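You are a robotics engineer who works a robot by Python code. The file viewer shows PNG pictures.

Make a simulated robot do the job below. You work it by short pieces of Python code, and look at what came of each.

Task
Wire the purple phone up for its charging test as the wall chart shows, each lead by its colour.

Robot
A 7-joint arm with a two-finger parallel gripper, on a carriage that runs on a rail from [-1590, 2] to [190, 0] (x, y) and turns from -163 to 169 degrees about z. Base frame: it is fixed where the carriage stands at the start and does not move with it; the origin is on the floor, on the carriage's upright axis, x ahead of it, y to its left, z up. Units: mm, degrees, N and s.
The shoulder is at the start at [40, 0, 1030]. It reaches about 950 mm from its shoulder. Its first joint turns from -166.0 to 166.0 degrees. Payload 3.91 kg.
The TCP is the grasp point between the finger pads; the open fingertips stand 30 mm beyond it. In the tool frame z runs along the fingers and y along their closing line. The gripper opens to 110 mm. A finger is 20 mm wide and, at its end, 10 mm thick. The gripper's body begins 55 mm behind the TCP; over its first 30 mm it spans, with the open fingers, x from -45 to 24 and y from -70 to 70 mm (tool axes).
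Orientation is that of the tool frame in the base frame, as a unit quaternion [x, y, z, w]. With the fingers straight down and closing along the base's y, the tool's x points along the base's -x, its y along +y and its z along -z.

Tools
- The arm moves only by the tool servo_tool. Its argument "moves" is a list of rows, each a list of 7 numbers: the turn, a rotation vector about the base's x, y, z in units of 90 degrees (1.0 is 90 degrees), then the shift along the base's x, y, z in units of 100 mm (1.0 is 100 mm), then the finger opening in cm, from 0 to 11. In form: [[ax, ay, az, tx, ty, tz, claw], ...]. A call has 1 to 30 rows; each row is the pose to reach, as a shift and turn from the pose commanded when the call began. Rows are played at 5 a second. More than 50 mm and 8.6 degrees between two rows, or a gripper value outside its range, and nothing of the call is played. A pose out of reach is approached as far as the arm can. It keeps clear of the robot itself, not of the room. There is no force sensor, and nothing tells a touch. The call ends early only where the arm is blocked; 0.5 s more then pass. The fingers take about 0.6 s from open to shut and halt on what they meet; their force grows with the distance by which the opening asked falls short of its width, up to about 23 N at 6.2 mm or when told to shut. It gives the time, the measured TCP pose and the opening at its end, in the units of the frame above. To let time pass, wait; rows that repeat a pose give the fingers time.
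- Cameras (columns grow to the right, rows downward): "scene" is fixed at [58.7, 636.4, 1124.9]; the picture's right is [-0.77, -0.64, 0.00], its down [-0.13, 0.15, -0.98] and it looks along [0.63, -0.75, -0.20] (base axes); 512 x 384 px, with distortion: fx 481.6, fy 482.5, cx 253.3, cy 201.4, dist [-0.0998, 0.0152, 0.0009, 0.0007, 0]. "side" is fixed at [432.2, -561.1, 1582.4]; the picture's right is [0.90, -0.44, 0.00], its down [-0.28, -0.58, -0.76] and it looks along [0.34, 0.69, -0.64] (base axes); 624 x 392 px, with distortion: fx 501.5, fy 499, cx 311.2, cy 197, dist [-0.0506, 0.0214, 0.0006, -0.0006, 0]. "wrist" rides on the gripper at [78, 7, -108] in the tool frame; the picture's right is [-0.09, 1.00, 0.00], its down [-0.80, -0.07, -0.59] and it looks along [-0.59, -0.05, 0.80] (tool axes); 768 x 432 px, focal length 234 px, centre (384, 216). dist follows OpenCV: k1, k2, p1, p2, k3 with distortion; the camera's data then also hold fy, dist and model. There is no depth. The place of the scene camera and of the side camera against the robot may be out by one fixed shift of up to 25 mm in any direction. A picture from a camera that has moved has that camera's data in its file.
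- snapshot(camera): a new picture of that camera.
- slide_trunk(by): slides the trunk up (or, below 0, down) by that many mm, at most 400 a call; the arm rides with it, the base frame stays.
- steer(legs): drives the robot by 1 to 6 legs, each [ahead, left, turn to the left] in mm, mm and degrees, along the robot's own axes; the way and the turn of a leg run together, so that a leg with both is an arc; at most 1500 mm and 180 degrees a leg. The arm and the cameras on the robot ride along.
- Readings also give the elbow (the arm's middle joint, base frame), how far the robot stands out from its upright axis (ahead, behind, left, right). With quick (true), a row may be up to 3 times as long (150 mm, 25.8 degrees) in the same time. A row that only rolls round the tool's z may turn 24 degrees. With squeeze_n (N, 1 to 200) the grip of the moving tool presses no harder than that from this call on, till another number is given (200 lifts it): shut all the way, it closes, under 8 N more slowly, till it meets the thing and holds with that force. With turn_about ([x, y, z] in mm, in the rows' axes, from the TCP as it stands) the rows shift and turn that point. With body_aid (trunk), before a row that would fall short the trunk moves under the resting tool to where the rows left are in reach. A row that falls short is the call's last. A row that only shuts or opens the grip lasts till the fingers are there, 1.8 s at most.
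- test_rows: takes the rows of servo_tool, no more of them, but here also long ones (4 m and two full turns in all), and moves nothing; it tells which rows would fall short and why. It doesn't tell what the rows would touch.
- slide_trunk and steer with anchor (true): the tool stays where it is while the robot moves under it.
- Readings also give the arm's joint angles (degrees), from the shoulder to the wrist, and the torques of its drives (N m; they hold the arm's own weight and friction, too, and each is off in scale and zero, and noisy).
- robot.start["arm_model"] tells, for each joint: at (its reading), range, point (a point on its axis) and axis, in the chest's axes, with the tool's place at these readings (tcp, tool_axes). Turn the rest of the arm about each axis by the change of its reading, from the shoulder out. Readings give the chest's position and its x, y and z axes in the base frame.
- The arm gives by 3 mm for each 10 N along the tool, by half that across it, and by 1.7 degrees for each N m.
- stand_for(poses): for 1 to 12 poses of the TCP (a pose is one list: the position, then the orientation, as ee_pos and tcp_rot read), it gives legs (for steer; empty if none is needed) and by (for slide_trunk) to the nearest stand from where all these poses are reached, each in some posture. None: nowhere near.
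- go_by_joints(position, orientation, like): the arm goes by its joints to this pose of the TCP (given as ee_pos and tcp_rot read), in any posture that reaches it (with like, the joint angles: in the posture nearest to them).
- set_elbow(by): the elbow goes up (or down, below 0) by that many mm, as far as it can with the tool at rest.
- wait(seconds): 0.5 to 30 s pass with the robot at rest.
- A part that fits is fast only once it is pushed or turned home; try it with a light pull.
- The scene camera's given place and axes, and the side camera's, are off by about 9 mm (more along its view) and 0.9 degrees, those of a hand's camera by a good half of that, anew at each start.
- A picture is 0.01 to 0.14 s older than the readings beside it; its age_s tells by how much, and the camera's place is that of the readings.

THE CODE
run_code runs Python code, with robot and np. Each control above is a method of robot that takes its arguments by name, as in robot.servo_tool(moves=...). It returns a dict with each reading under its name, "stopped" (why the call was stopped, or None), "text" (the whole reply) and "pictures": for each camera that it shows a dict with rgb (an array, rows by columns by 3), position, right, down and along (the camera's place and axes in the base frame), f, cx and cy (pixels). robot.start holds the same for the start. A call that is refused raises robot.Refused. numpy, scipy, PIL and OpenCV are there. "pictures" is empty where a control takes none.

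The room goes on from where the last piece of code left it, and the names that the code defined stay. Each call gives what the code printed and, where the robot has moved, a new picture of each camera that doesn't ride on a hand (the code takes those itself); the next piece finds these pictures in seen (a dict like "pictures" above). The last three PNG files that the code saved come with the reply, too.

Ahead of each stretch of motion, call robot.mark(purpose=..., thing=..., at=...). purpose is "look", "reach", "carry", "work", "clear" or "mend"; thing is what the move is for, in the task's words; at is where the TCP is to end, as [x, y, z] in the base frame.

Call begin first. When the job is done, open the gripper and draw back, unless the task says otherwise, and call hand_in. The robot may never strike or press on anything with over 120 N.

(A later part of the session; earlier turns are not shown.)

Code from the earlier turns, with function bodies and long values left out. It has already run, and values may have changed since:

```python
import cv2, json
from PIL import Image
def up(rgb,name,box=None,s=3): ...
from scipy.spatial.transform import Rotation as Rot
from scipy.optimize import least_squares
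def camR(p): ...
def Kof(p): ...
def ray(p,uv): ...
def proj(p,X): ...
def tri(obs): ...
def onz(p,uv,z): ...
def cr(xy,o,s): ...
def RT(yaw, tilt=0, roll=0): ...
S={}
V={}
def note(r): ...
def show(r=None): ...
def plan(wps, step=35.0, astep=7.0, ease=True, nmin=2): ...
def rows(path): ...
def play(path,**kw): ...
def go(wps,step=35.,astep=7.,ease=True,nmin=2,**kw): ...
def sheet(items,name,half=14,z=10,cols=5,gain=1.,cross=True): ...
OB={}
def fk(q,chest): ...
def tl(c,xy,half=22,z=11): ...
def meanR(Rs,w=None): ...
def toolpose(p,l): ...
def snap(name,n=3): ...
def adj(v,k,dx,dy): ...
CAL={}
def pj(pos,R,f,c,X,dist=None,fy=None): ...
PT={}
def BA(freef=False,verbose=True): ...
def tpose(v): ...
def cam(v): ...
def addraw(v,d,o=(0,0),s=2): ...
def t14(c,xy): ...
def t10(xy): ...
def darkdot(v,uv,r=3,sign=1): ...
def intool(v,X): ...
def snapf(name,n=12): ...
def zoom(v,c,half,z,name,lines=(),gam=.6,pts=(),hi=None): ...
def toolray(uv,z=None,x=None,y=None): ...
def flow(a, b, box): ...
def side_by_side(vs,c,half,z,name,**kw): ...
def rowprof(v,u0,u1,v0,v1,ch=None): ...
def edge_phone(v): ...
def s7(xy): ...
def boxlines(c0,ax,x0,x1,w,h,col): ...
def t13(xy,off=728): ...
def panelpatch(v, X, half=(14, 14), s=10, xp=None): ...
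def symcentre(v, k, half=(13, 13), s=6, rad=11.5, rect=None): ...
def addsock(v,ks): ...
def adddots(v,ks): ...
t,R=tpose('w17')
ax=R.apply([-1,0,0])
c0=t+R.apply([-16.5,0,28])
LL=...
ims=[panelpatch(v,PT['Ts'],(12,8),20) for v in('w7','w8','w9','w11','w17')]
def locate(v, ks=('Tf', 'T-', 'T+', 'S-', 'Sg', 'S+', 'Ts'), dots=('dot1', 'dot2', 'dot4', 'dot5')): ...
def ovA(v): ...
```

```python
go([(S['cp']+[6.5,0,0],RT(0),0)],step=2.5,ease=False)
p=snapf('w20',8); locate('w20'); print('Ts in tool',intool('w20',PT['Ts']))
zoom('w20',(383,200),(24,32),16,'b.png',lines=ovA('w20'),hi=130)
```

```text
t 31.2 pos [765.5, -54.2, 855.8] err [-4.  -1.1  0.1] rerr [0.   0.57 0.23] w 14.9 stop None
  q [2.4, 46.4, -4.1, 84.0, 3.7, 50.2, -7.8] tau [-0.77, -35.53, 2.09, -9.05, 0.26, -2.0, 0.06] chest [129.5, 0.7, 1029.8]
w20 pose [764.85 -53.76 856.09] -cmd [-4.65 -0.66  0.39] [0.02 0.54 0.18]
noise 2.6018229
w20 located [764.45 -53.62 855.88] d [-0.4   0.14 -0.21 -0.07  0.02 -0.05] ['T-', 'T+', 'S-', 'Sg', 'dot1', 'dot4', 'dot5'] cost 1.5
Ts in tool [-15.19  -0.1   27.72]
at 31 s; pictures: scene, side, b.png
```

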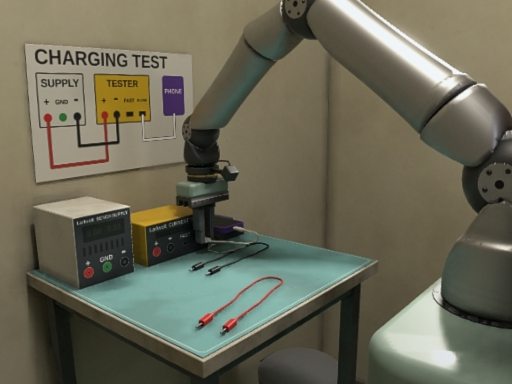

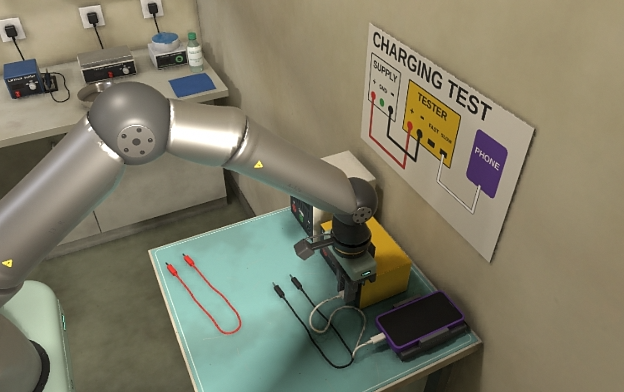

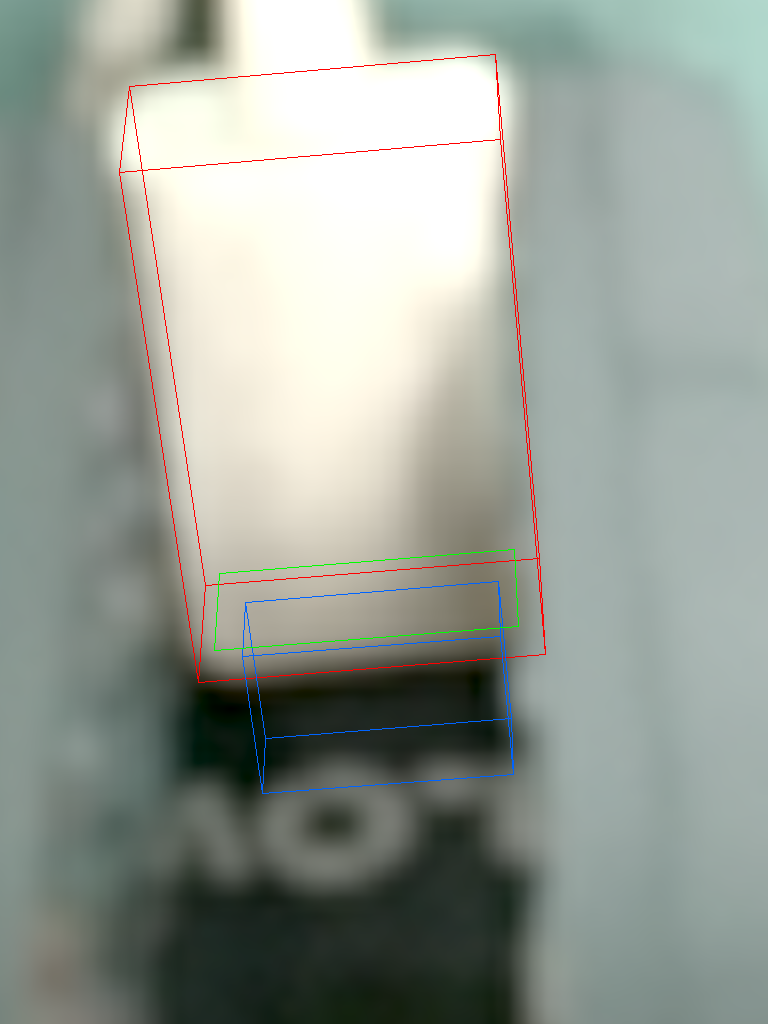

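```python
go([(S['cp']+[2.5,0,0],RT(0),0)],step=2.5,ease=False,nmin=1)
p=snapf('w21',8); locate('w21'); print('Ts in tool',intool('w21',PT['Ts']))
print('label',flow('w20','w21',(372,215,388,228)),'plug',flow('w20','w21',(366,166,394,182)),flow('w17','w21',(372,166,394,182)))
side_by_side(['w20','w21'],(382,200),(24,36),14,'a.png',hi=150)
```

```text
t 31.5 pos [765.8, -54.2, 856.0] err [-6.2 -1.1  0.3] rerr [0.   0.92 0.23] w 14.9 stop None
  q [2.4, 46.8, -4.1, 83.4, 3.7, 50.9, -7.8] tau [-0.63, -36.74, 2.18, -11.36, 0.33, -3.63, 0.01] chest [128.3, 0.4, 1030.2]
w21 pose [765.53 -53.62 855.78] -cmd [-6.47 -0.52  0.08] [0.01 0.93 0.18]
noise 4.5908856
w21 located [764.84 -53.57 855.9 ] d [-0.69  0.05  0.12 -0.03  0.02 -0.04] ['T+', 'S-', 'Sg', 'dot1', 'dot4', 'dot5'] cost 1.8
Ts in tool [-14.99  -0.16  27.64]
label [-0.06 -0.2 ] plug [0.03 0.04] [0.03 0.02]
at 32 s; pictures: scene, side, a.png
```

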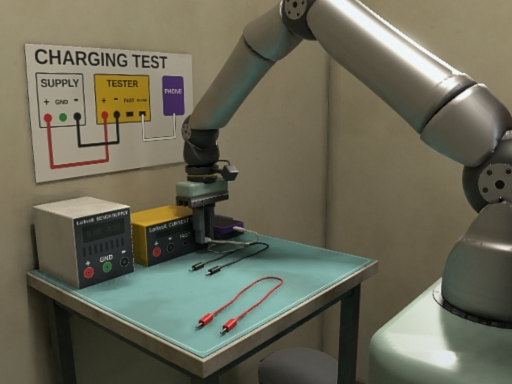

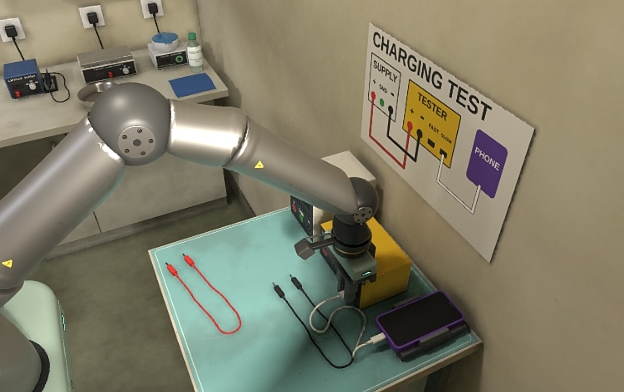

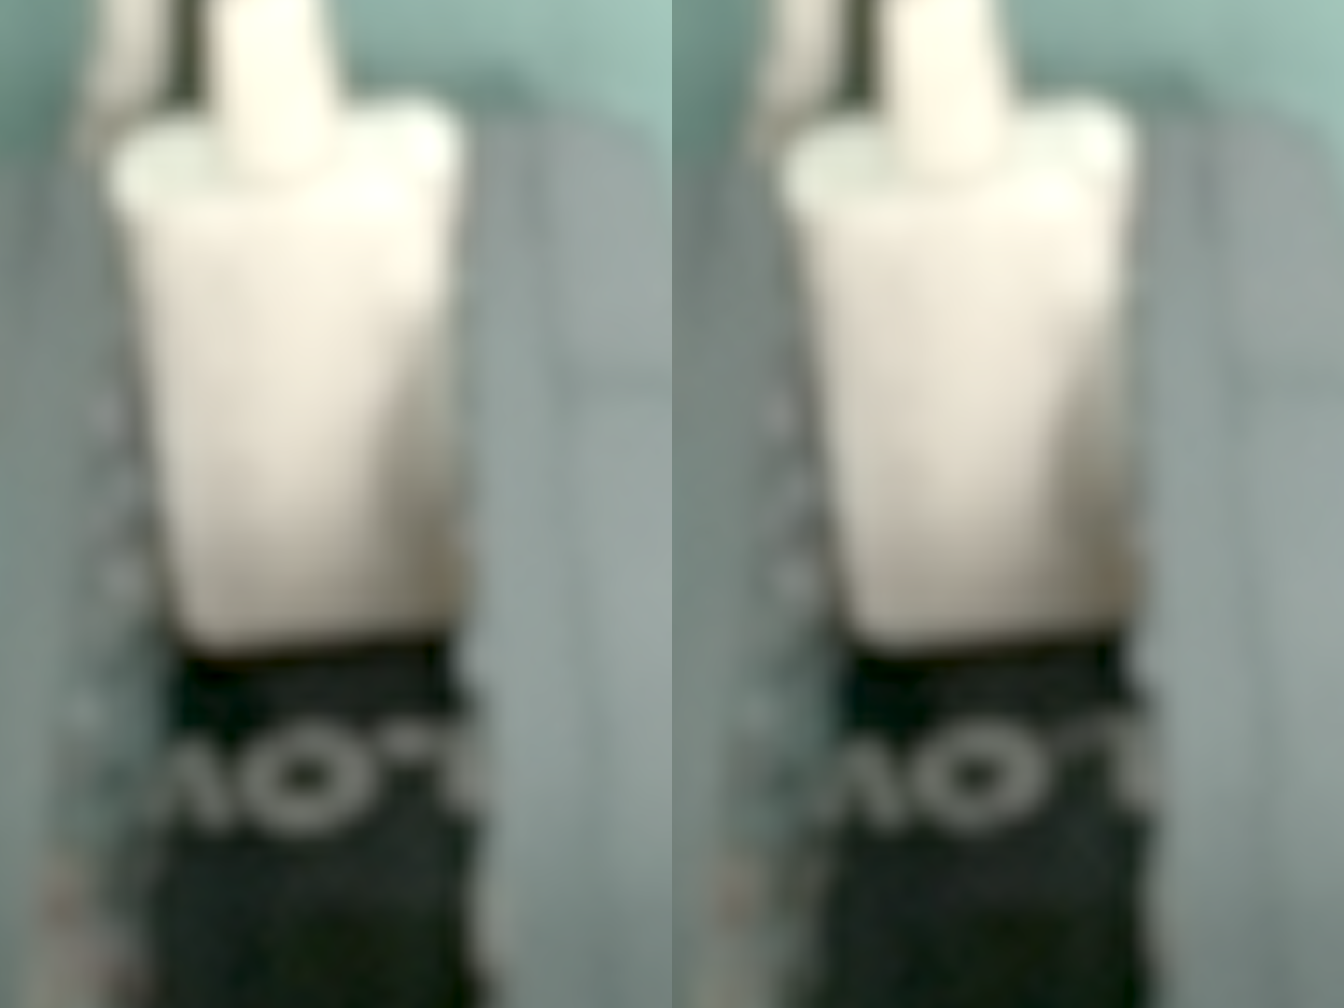

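```python
robot.mark(purpose='work',thing='white lead, light pull on the big plug',at=[763.3,-53.5,856])
go([(np.array([763.3,-53.3,855.7]),RT(0),0)],step=4.5,ease=False)
p=snapf('w22',6)
print('label',flow('w21','w22',(372,215,388,228)),'plug',flow('w21','w22',(372,166,394,182)))
zoom('w17',(510,92),(50,24),14,'a.png',gam=.8)
zoom('w8',(570,115),(50,42),12,'b.png',gam=.8)
zoom('scene14',(204,268),(22,14),26,'c.png',gam=.8)
```

```text
t 32.1 pos [765.3, -54.2, 855.6] err [ 2.  -0.9 -0.1] rerr [-0.11 -0.34  0.11] w 14.9 stop None
  q [2.5, 45.9, -4.1, 85.0, 3.8, 48.8, -7.9] tau [-0.19, -33.18, 1.98, -5.48, 0.16, 0.32, -0.01] chest [129.6, 0.2, 1029.7]
w22 pose [764.53 -53.72 855.85] -cmd [ 1.23 -0.42  0.15] [-0.09 -0.29  0.1 ]
noise 5.50654
label [0.03 0.32] plug [-0.03  0.07]
at 32 s; pictures: scene, side, a.png, b.png, c.png
```

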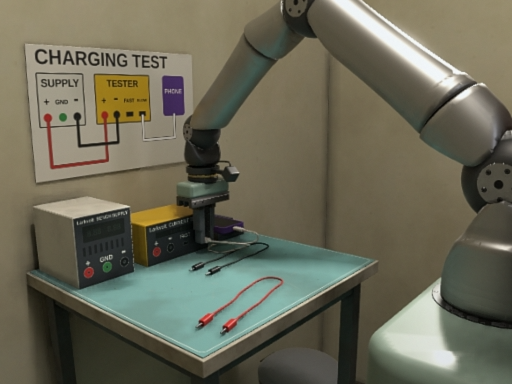

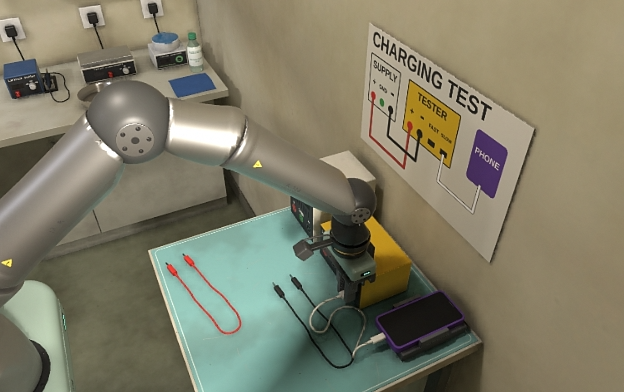

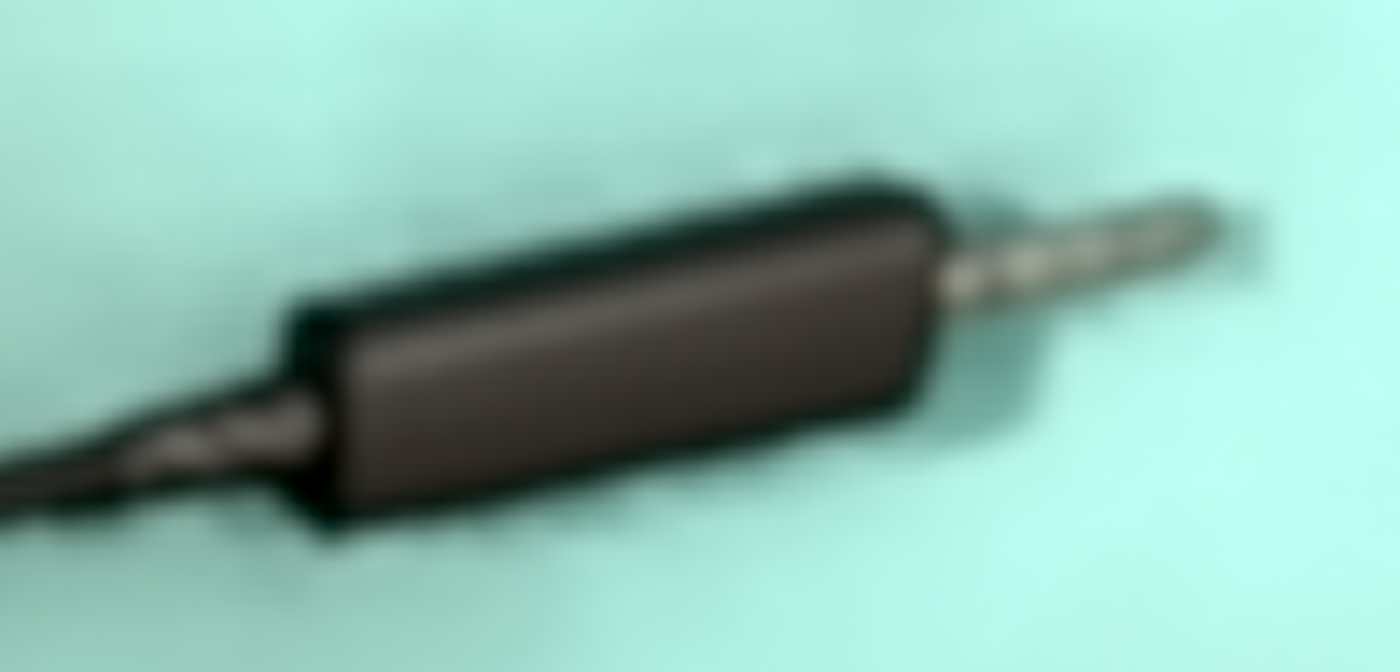

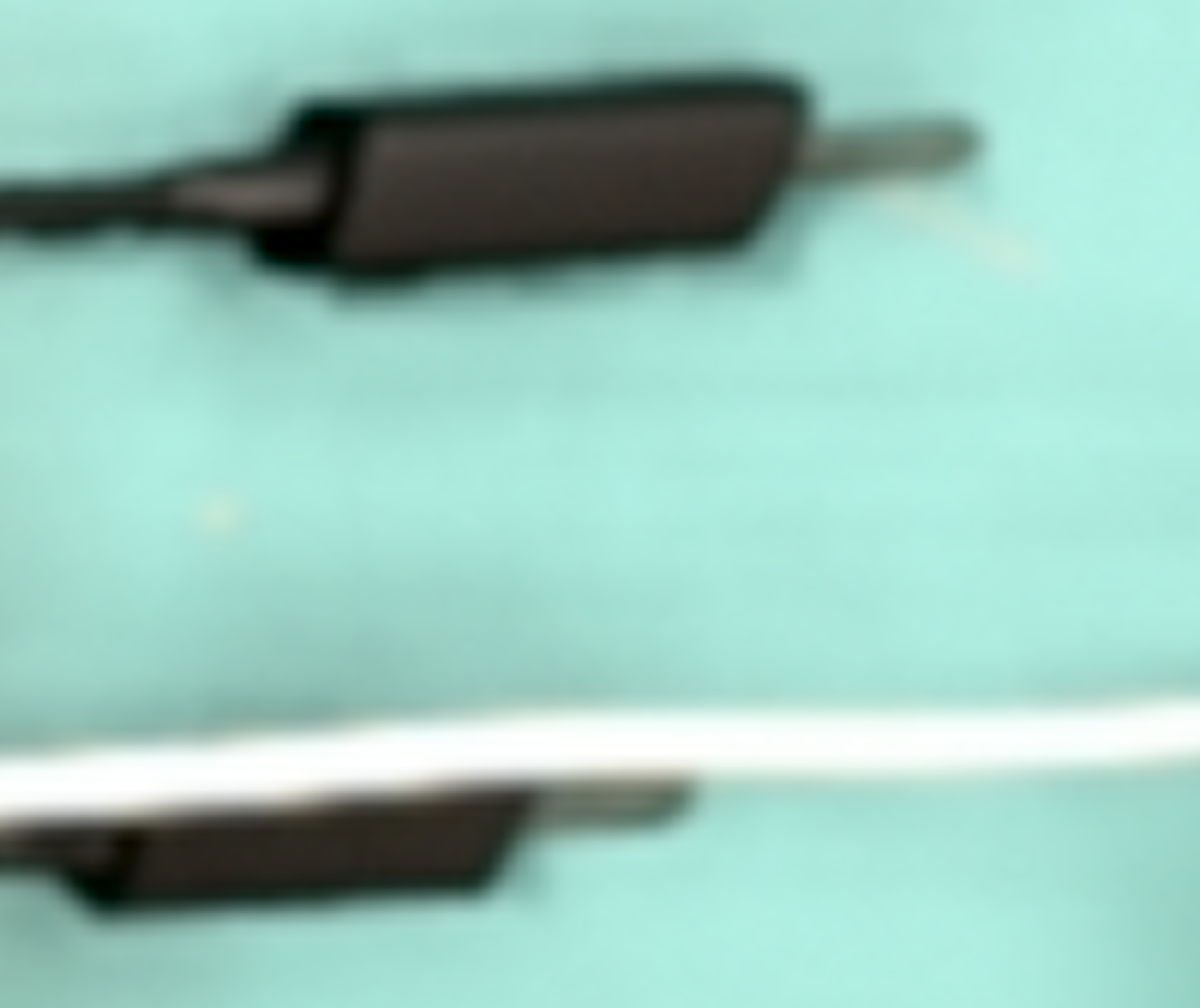

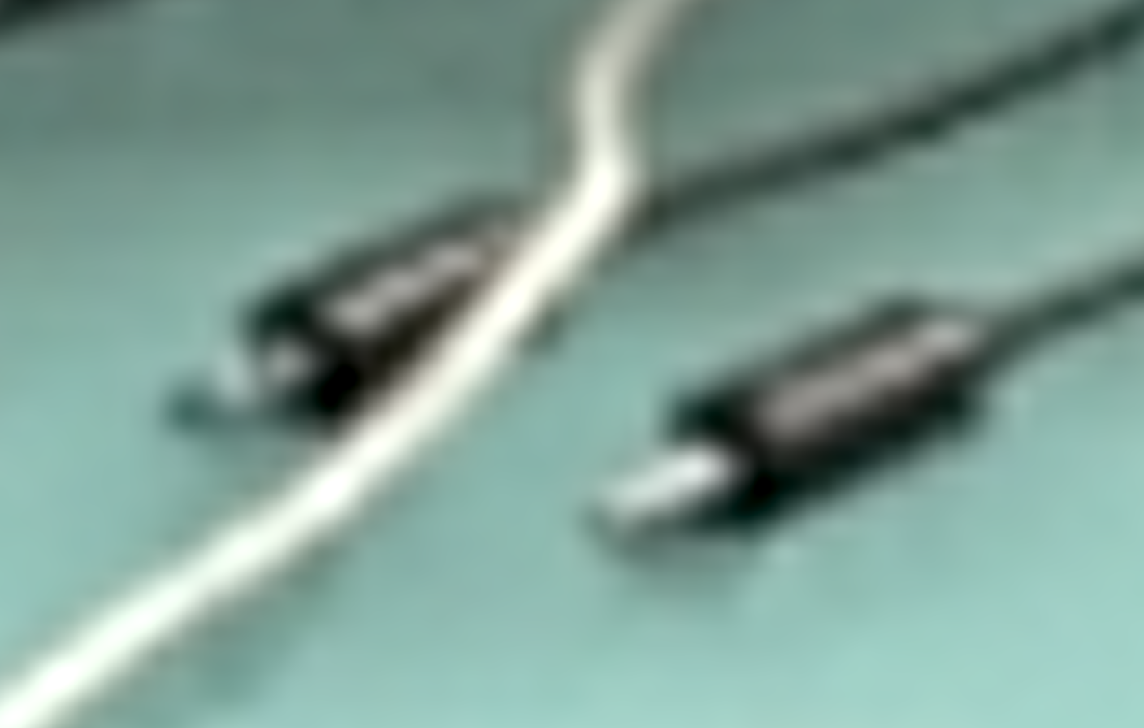

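```python
def zz(c,half,z,xy): return (c[0]+(xy[0]-half[0]*z)/z,c[1]+(xy[1]-half[1]*z)/z)
c=cam('w17');f=lambda xy,z:onz(c,zz((510,92),(50,24),14,xy),z)
tip=f((1222,226),806.2);rear=f((130,463),806.2);print('tip',tip,'boot end',rear,'front top',f((945,235),811.5),f((915,405),811.5),'rear top',f((345,340),811.5),f((335,520),811.5),'bottom',f((295,305),801),f((870,175),801))
d=tip-rear;yaw=np.degrees(np.arctan2(d[1],d[0]));u=d/np.linalg.norm(d);print(yaw)
G=tip-u*30.5;print(G)
robot.mark(purpose='clear',thing='white lead, big plug',at=[757,-52,885])
play([(np.array([764.4,-53.3,855.8]),RT(0),30.)])
robot.mark(purpose='reach',thing='black lead, first plug',at=[float(G[0]),float(G[1]),833])
go([((758,-52,882),RT(2),30),((725,-22,897),RT(48),30),((G[0]-8*u[0],G[1]-8*u[1],872),RT(yaw),30)],step=30,astep=7.8)
p=snapf('w23',4); up(p['rgb'],'a.png',None,2); up(p['rgb'],'b.png',(324,130,444,240),10)
```

```text
tip [696.16  55.85 806.2 ] boot end [701.43   8.43 806.2 ] front top [694.38  40.77 811.5 ] [701.12  41.27 811.5 ] rear top [696.1   15.54 811.5 ] [703.52  16.3  811.5 ] bottom [696.46  16.92 801.  ] [693.53  42.28 801.  ]
96.34253126794542
[699.53  25.54 806.2 ]
t 32.8 pos [765.0, -52.8, 855.1] err [ 0.6  0.5 -0.7] rerr [ 0.34 -0.11  0.11] w 29.7 stop None
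  q [2.6, 46.0, -3.8, 84.8, 4.0, 49.2, -8.1] tau [0.36, -31.89, 1.29, -5.8, -0.23, 0.11, 0.02] chest [129.3, 0.2, 1029.8]
t 36.2 pos [702.0, 18.6, 872.7] err [1.59 1.02 0.7 ] rerr [ 0.17 -0.15 -0.02] w 29.7 stop None
  q [11.4, 37.7, 17.8, 100.0, -15.2, 44.6, -82.6] tau [0.18, -28.66, 3.29, -4.9, -0.11, -0.03, 0.03] chest [131.0, -0.9, 1028.9]
w23 pose [702.11  18.33 872.54] -cmd [1.7  0.75 0.54] [ 0.13 -0.08  0.05]
noise 4.247544
at 36 s; pictures: scene, side, a.png, b.png
```

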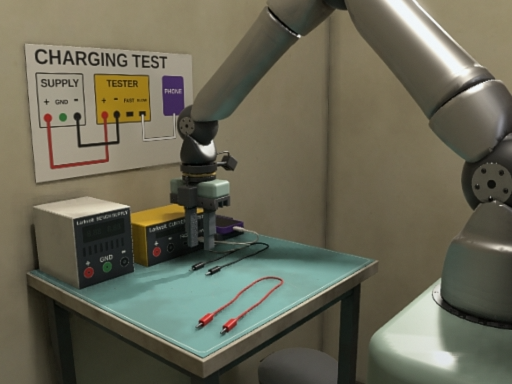

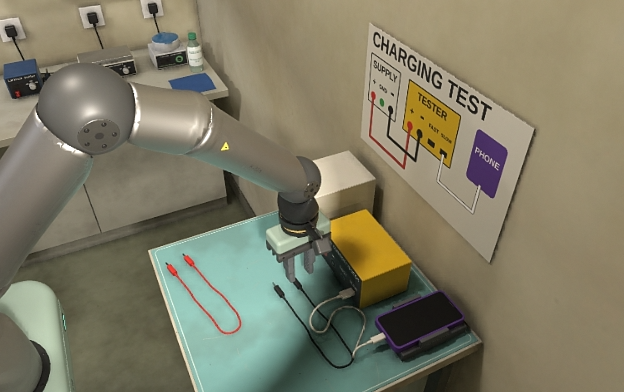

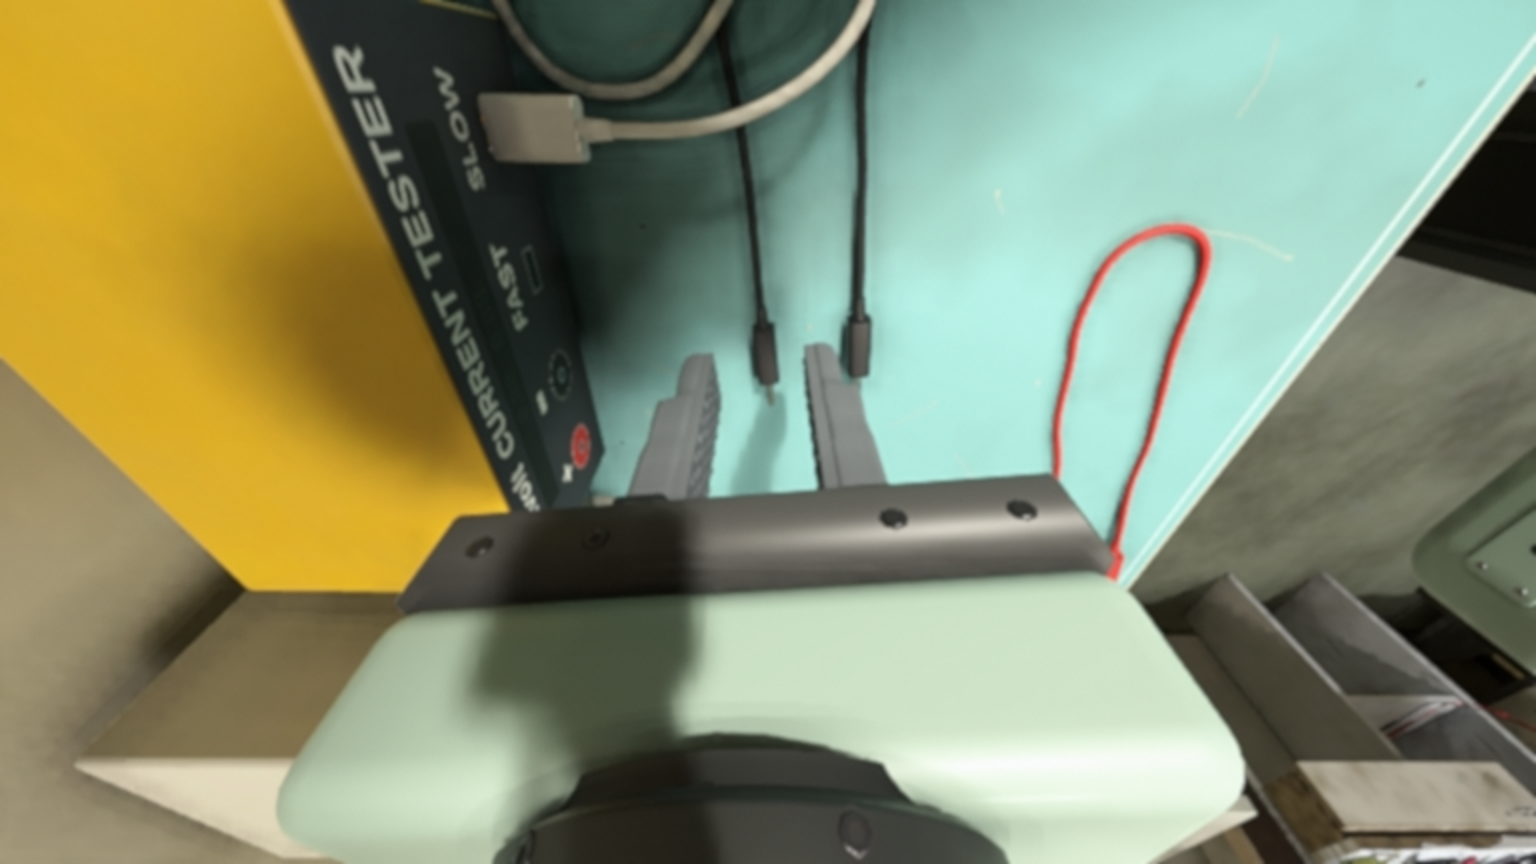

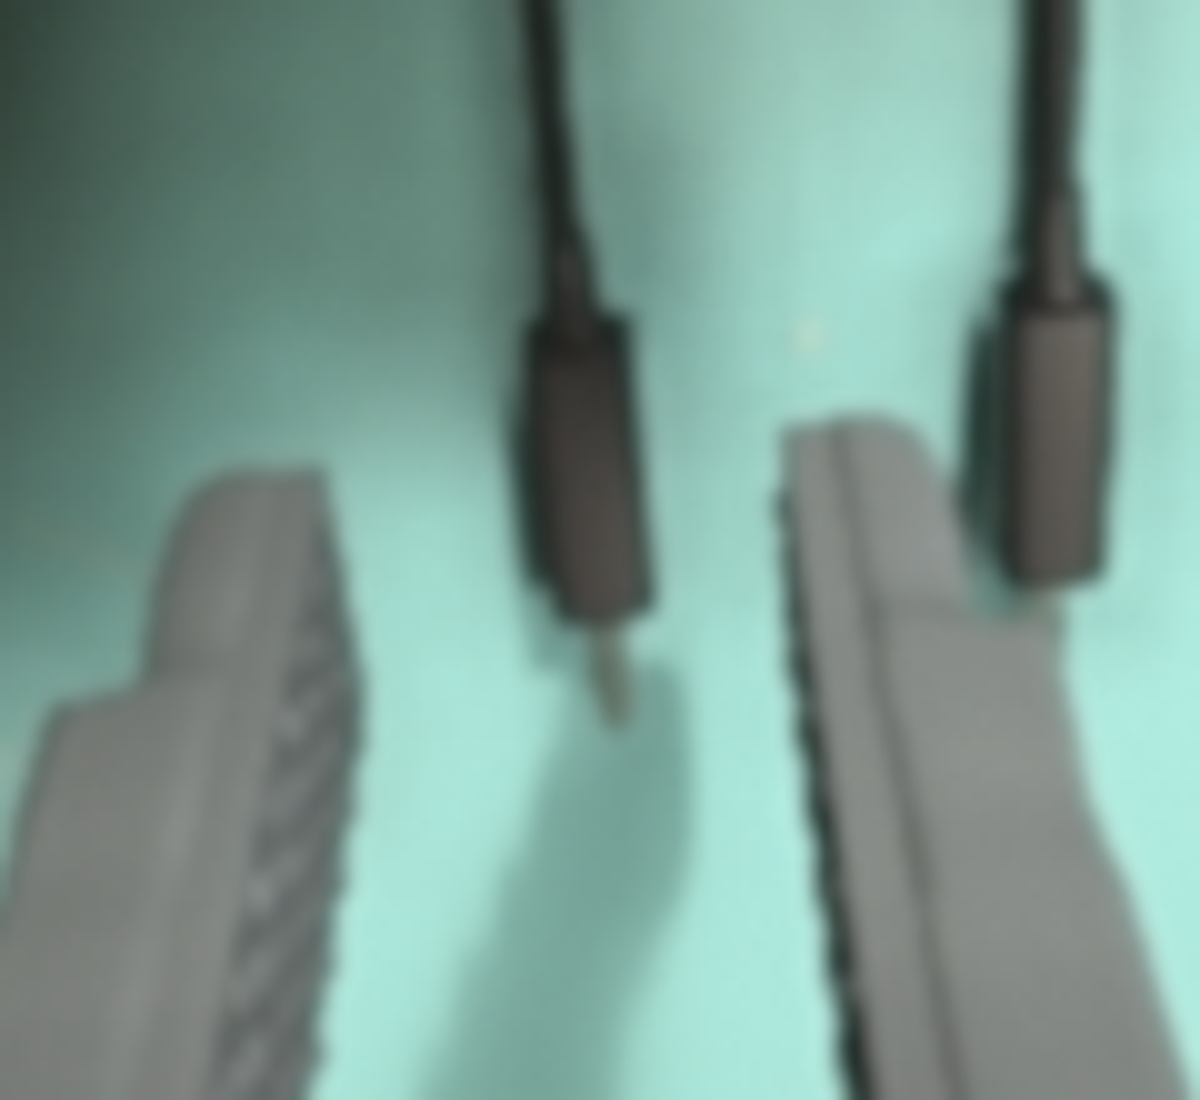

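```python
locate('w23',dots=('dot1','dot4'))
c=cam('w23');c17=cam('w17');z17=lambda xy:zz((510,92),(50,24),14,xy)
print('tip',tri([(c,t10((619,730))),(c17,z17((1222,226)))]))
print('boot',tri([(c,t10((565,225))),(c17,z17((125,463)))]))
print('front top',tri([(c,t10((608,620))),(c17,z17((932,320)))]))
print('rear top',tri([(c,t10((583,347))),(c17,z17((342,430)))]))
for nm,xy,z in(('L',(555,600),806),('R',(658,590),806),('L',(528,325),803),('R',(632,318),803)): print(nm,onz(c,t10(xy),z))
```

```text
w23 located [701.4   17.94 872.43] d [-0.71 -0.39 -0.11 -0.    0.02  0.  ] ['Tf', 'T+', 'dot1', 'dot4'] cost 2.0
tip (array([696.33,  56.41, 805.4 ]), array([0.07, 0.07]))
boot (array([701.94,   8.76, 803.04]), array([0.45, 0.45]))
front top (array([697.72,  41.11, 811.31]), array([0.09, 0.09]))
rear top (array([700.28,  16.79, 808.68]), array([0.27, 0.27]))
L [702.42  42.17 806.  ]
R [693.18  41.   806.  ]
L [704.86  17.14 803.  ]
R [696.08  16.38 803.  ]
at 36 s; pictures: none, as the robot has not moved
```

```python
robot.mark(purpose='reach',thing='black lead, first plug',at=[699.7,26.7,833])
go([((699.0,25.6,846),RT(96.7),28),((699.0,26.6,831.6),RT(96.7),26)],step=14)
p=snapf('w24',4); locate('w24',dots=('dot4',))
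play([(S['cp'],S['cR'],0.)])
p=snapf('w25',4)
side_by_side(['w24','w25'],(382,194),(26,38),13,'a.png',gam=.7)
print(intool('w24',[696.33,56.41,805.4]))
```

```text
t 37.5 pos [699.4, 26.1, 832.3] err [ 0.4 -0.5  0.7] rerr [ 0.09 -0.08 -0.21] w 25.9 stop None
  q [9.4, 41.6, 16.4, 100.8, -16.8, 40.0, -80.4] tau [0.42, -28.49, 3.43, -4.57, -0.3, -0.3, 0.03] chest [130.9, -0.9, 1028.9]
w24 pose [698.96  26.2  831.92] -cmd [-0.04 -0.4   0.32] [ 0.1   0.01 -0.27]
noise 1.0450691
w24 located [698.81  26.42 831.95] d [-0.15  0.22  0.03 -0.   -0.    0.01] ['Tf', 'dot4'] cost 0.2
t 38.1 pos [699.2, 27.2, 833.1] err [0.2 0.6 1.5] rerr [ 0.17 -0.15 -0.21] w 8.7 stop None
  q [9.5, 41.5, 16.5, 100.8, -16.8, 40.0, -80.4] tau [0.57, -26.69, 3.49, -4.44, -0.15, 0.17, -0.02] chest [131.0, -0.9, 1028.9]
w25 pose [699.99  27.04 832.89] -cmd [0.99 0.44 1.29] [ 0.14 -0.11 -0.24]
noise 7.6920533
[-30.03  -0.89  26.61]
at 38 s; pictures: scene, side, a.png
```

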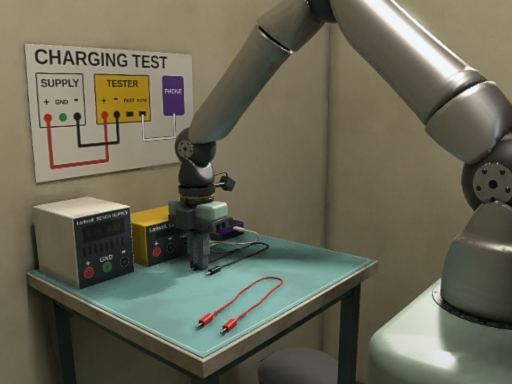

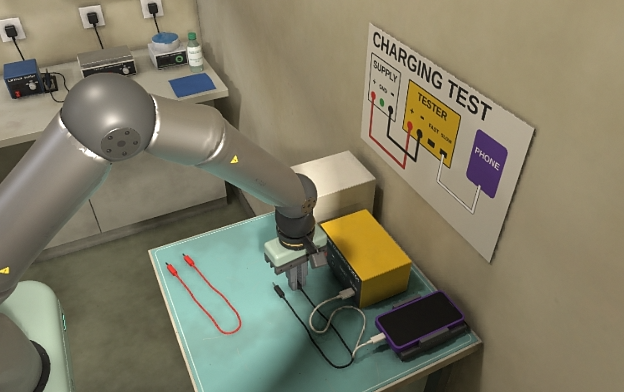

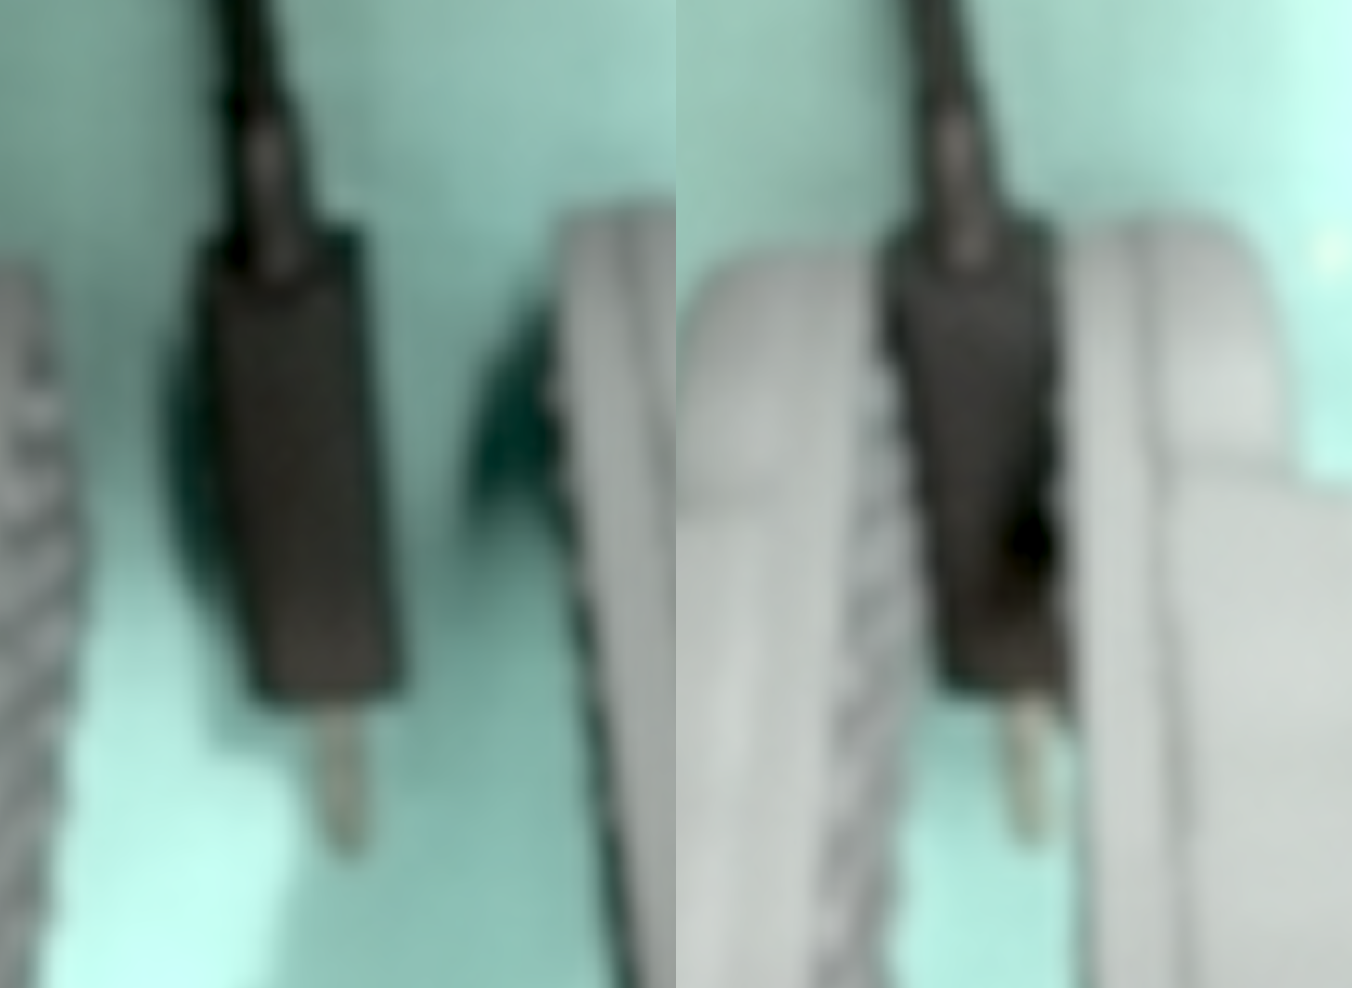

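```python
print('tip',toolray(zz((382,194),(26,38),13,(1030-676,852)),z=27),'front',toolray(zz((382,194),(26,38),13,(1015-676,698)),z=22))
robot.mark(purpose='carry',thing='black lead to the tester minus socket',at=[744,28.3,855])
go([((700,27,854),RT(92),0),((712,29,866),RT(48),0),((732,28.6,858),RT(8),0),((744.5,28.5,854.6),RT(0),0)],step=24,astep=7.5)
p=snapf('w26',10); locate('w26'); print('T- in tool',intool('w26',PT['T-']))
def circ(c0,r,ax=(1,0,0)):
    ax=np.array(ax,float);l=np.cross([0,0,1],ax);l/=np.linalg.norm(l);n=np.cross(ax,l);a=np.linspace(0,2*np.pi,25)[:,None];return c0+r*(l*np.cos(a)+n*np.sin(a))
def ovB(v,k,tip,axt):
    t,R=tpose(v); ax=R.apply(axt); T=t+R.apply(tip)
    return boxlines(T,ax,-40,-15,10,10,(255,0,0))+[([T-15*ax,T],(0,100,255)),([T,T+ax*(PT[k][0]-T[0])/ax[0]],(255,255,0)),(circ(PT[k],2.2),(0,255,0)),(circ(PT[k],10.3),(0,255,0))]
TIP=np.array([-29.6,0,27.]);AX=np.array([-1.,0,0])
up(p['rgb'],'a.png',None,2); zoom('w26',(383,204),(26,40),14,'b.png',lines=ovB('w26','T-',TIP,AX),hi=130)
```

```text
tip [-29.8   -0.55  27.  ] front [-14.98   0.02  22.  ]
t 41.6 pos [744.2, 29.2, 855.2] err [-0.3  0.7  0.6] rerr [-0.11 -0.11  0.  ] w 8.7 stop None
  q [-6.8, 43.4, -5.7, 90.1, 5.3, 46.7, -1.1] tau [0.42, -31.71, 1.1, -5.22, -0.13, -0.04, 0.0] chest [131.1, -0.9, 1028.9]
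w26 pose [744.49  29.57 856.12] -cmd [-0.01  1.07  1.52] [-0.11 -0.09  0.05]
noise 4.6078124
w26 located [744.5   29.47 855.46] d [ 0.01 -0.1  -0.66 -0.11  0.03  0.03] ['S-', 'Sg', 'S+', 'Ts', 'dot1', 'dot4', 'dot5'] cost 17.8
T- in tool [-35.48  -1.14  27.69]
at 42 s; pictures: scene, side, a.png, b.png
```

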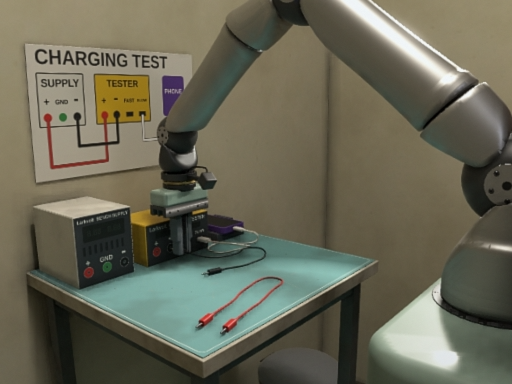

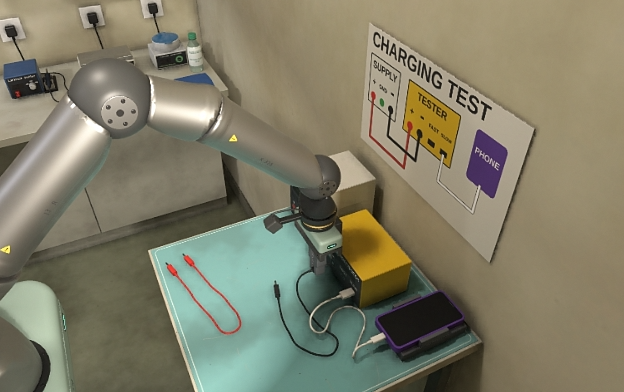

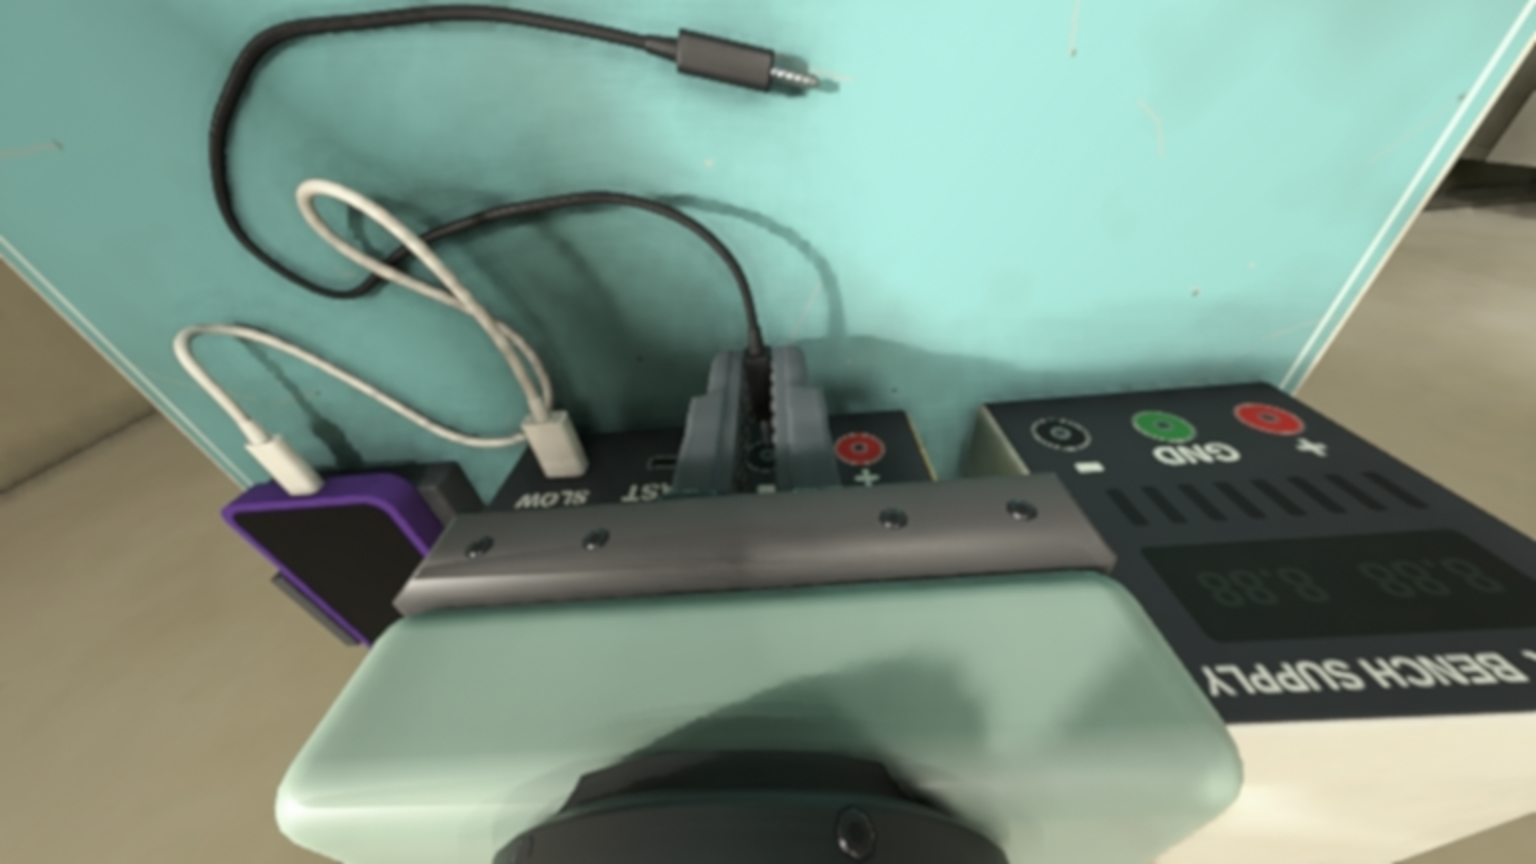

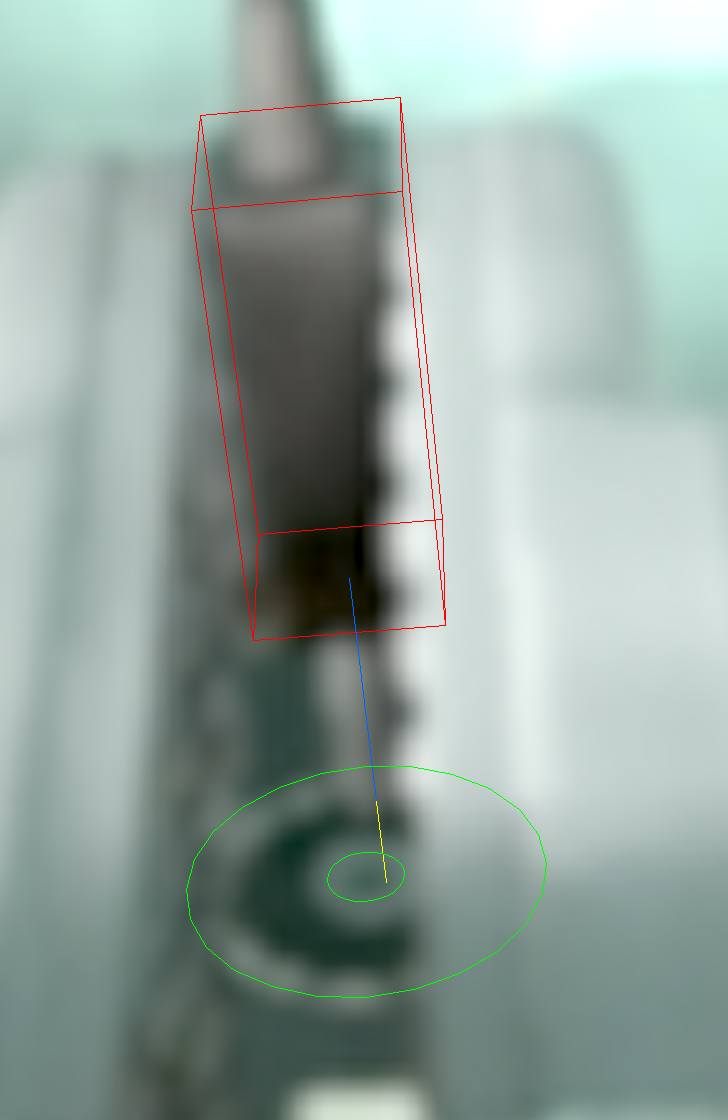

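```python
KS=['Tf','T+','S-','Sg','S+']
locate('w26',ks=KS); TIP=np.array([-29.8,-.5,27.]); e=intool('w26',PT['T-'])-TIP; print(e, symcentre('w26','T+'))
t,R=tpose('w26'); dw=R.apply(e); print(dw)
robot.mark(purpose='work',thing='black lead into the tester minus socket',at=[765,28.8,855])
go([(S['cp']+[dw[0]-1.5,dw[1],dw[2]],RT(0),0)],step=2.5,ease=False)
p=snapf('w27',8); locate('w27',ks=KS); print('T- from tip',intool('w27',PT['T-'])-TIP)
zoom('w27',(383,210),(22,30),16,'b.png',lines=ovB('w27','T-',TIP,AX),hi=130)
```

```text
w26 located [744.29  29.18 855.46] d [-0.2  -0.39 -0.65 -0.04  0.01  0.03] ['S-', 'Sg', 'S+', 'dot1', 'dot4', 'dot5'] cost 2.1
[-5.89 -0.39  0.7 ] ((np.float64(429.0092829157197), np.float64(223.6320057714609)), np.float32(0.9266154), array([ 0.  , -0.17,  0.08]))
[ 5.89 -0.38 -0.7 ]
t 42.3 pos [749.7, 29.1, 854.9] err [0.81 0.98 1.  ] rerr [-0.11  0.    0.11] w 8.7 stop None
  q [-6.7, 44.0, -5.7, 88.9, 5.3, 47.3, -1.2] tau [0.53, -30.96, 0.89, -5.29, -0.14, 0.08, 0.03] chest [131.1, -0.9, 1028.9]
w27 pose [749.41  29.11 854.65] -cmd [0.52 0.99 0.75] [-0.08  0.    0.2 ]
noise 5.8795543
w27 located [749.21  28.51 855.07] d [-0.2  -0.6   0.42 -0.03  0.02 -0.02] ['S-', 'Sg', 'S+', 'dot1', 'dot4', 'dot5'] cost 2.1
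T- from tip [-1.02  0.22  0.25]
at 42 s; pictures: scene, side, b.png
```

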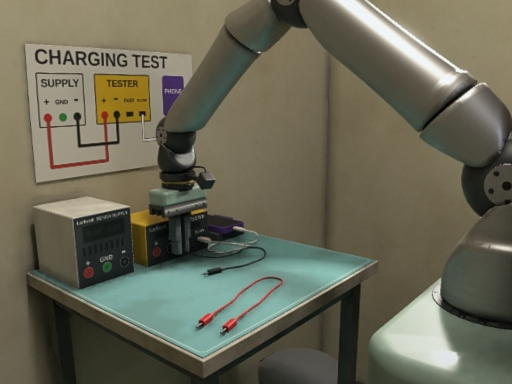

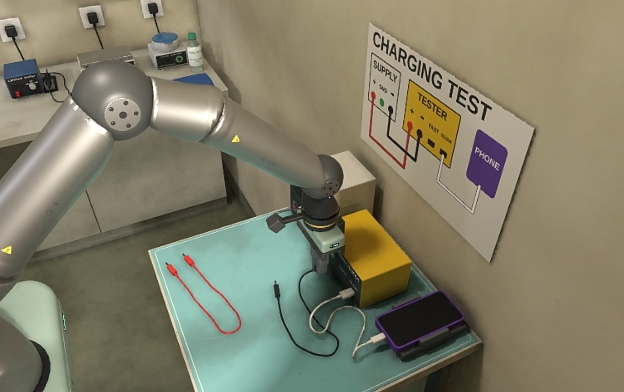

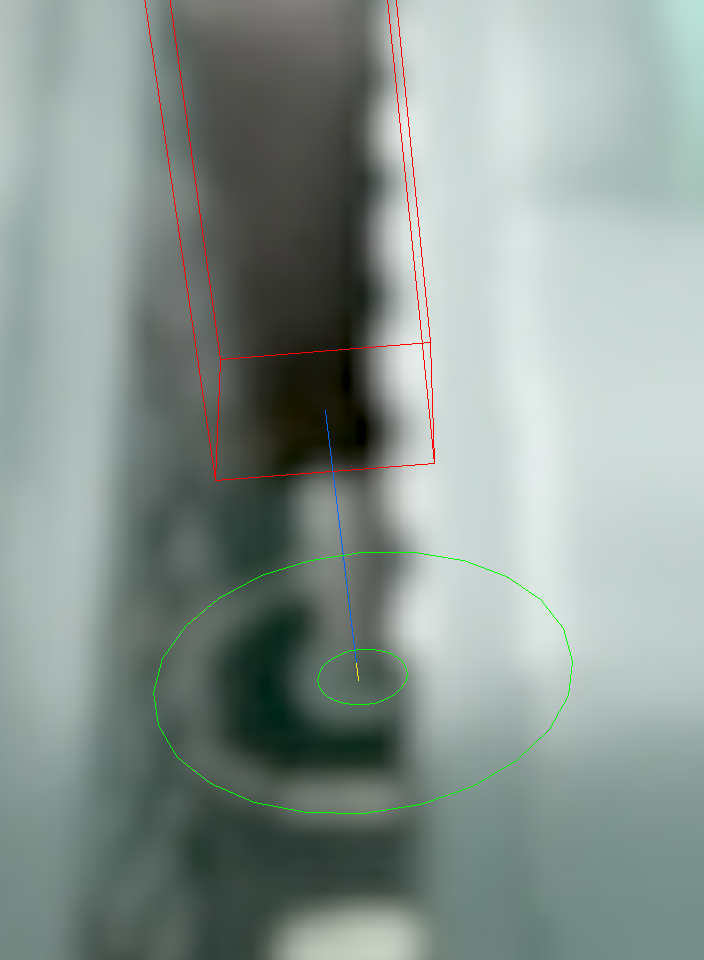

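```python
go([(S['cp']+[10,0,0],RT(0),0)],step=3.4,ease=False)
p=snapf('w28',6); locate('w28',ks=KS); print('T- from tip',intool('w28',PT['T-'])-TIP,'plug',flow('w27','w28',(372,164,386,182)))
zoom('w28',(383,204),(22,36),14,'b.png',lines=ovB('w28','T-',TIP,AX),hi=130)
```

```text
t 43.2 pos [758.0, 28.0, 855.5] err [-0.89 -0.12  1.6 ] rerr [-0.11  0.    0.11] w 8.7 stop None
  q [-6.6, 45.3, -5.7, 86.5, 5.2, 48.6, -1.1] tau [-0.04, -30.1, 1.37, -6.49, -0.03, -0.83, 0.0] chest [130.6, -0.9, 1028.9]
w28 pose [757.92  28.   854.74] -cmd [-0.98 -0.12  0.84] [-0.1   0.1   0.13]
noise 8.15554
w28 located [757.93  28.17 855.  ] d [ 0.01  0.17  0.26  0.   -0.   -0.01] ['S-', 'Sg', 'S+', 'dot1', 'dot4'] cost 0.8
T- from tip [7.66 0.6  0.16] plug [ 0.01 -0.05]
at 43 s; pictures: scene, side, b.png
```

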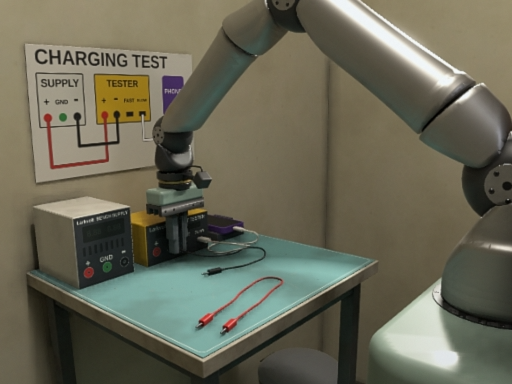

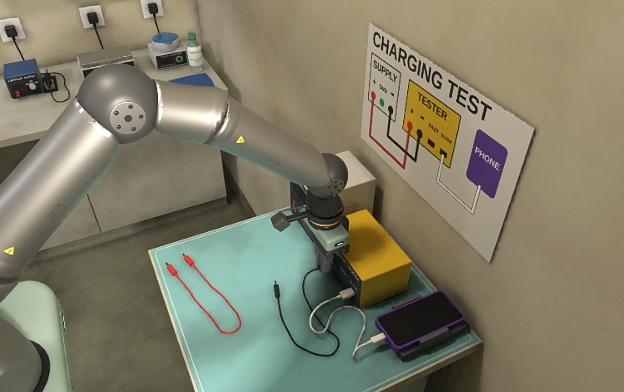

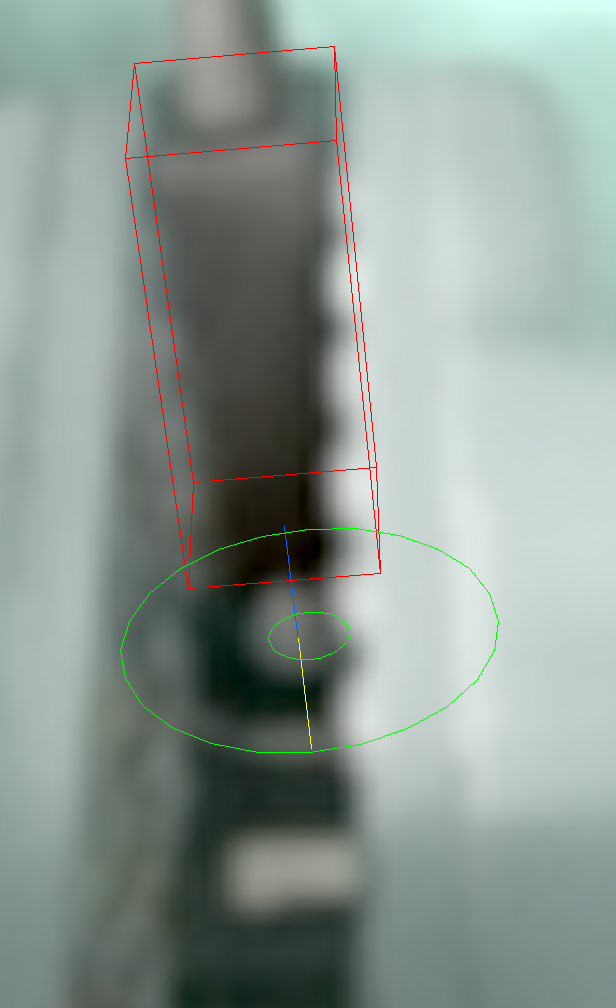

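```python
go([(S['cp']+[12.5,0,0],RT(0),0)],step=3.2,ease=False)
p=snapf('w29',6); locate('w29',ks=KS); print('T- from tip',intool('w29',PT['T-'])-TIP,'plug',flow('w27','w29',(372,164,386,182)))
zoom('w29',(383,204),(22,36),14,'b.png',lines=ovB('w29','T-',TIP,AX),hi=130)
```

```text
t 44.2 pos [764.8, 28.4, 854.1] err [-6.59  0.28  0.2 ] rerr [-0.11  1.03  0.11] w 8.7 stop None
  q [-6.4, 46.7, -5.6, 83.7, 5.2, 50.9, -1.1] tau [0.85, -32.74, 0.86, -11.19, -0.05, -4.11, 0.0] chest [127.8, 0.6, 1029.4]
w29 pose [764.27  28.67 854.11] -cmd [-7.12  0.55  0.21] [-0.06  1.04  0.12]
noise 7.422103
w29 located [764.63  28.35 855.2 ] d [ 0.36 -0.32  1.09  0.02 -0.01 -0.01] ['S-', 'Sg', 'S+', 'dot1', 'dot4'] cost 3.4
T- from tip [13.93  0.41  0.11] plug [ 0.07 -0.27]
at 44 s; pictures: scene, side, b.png
```

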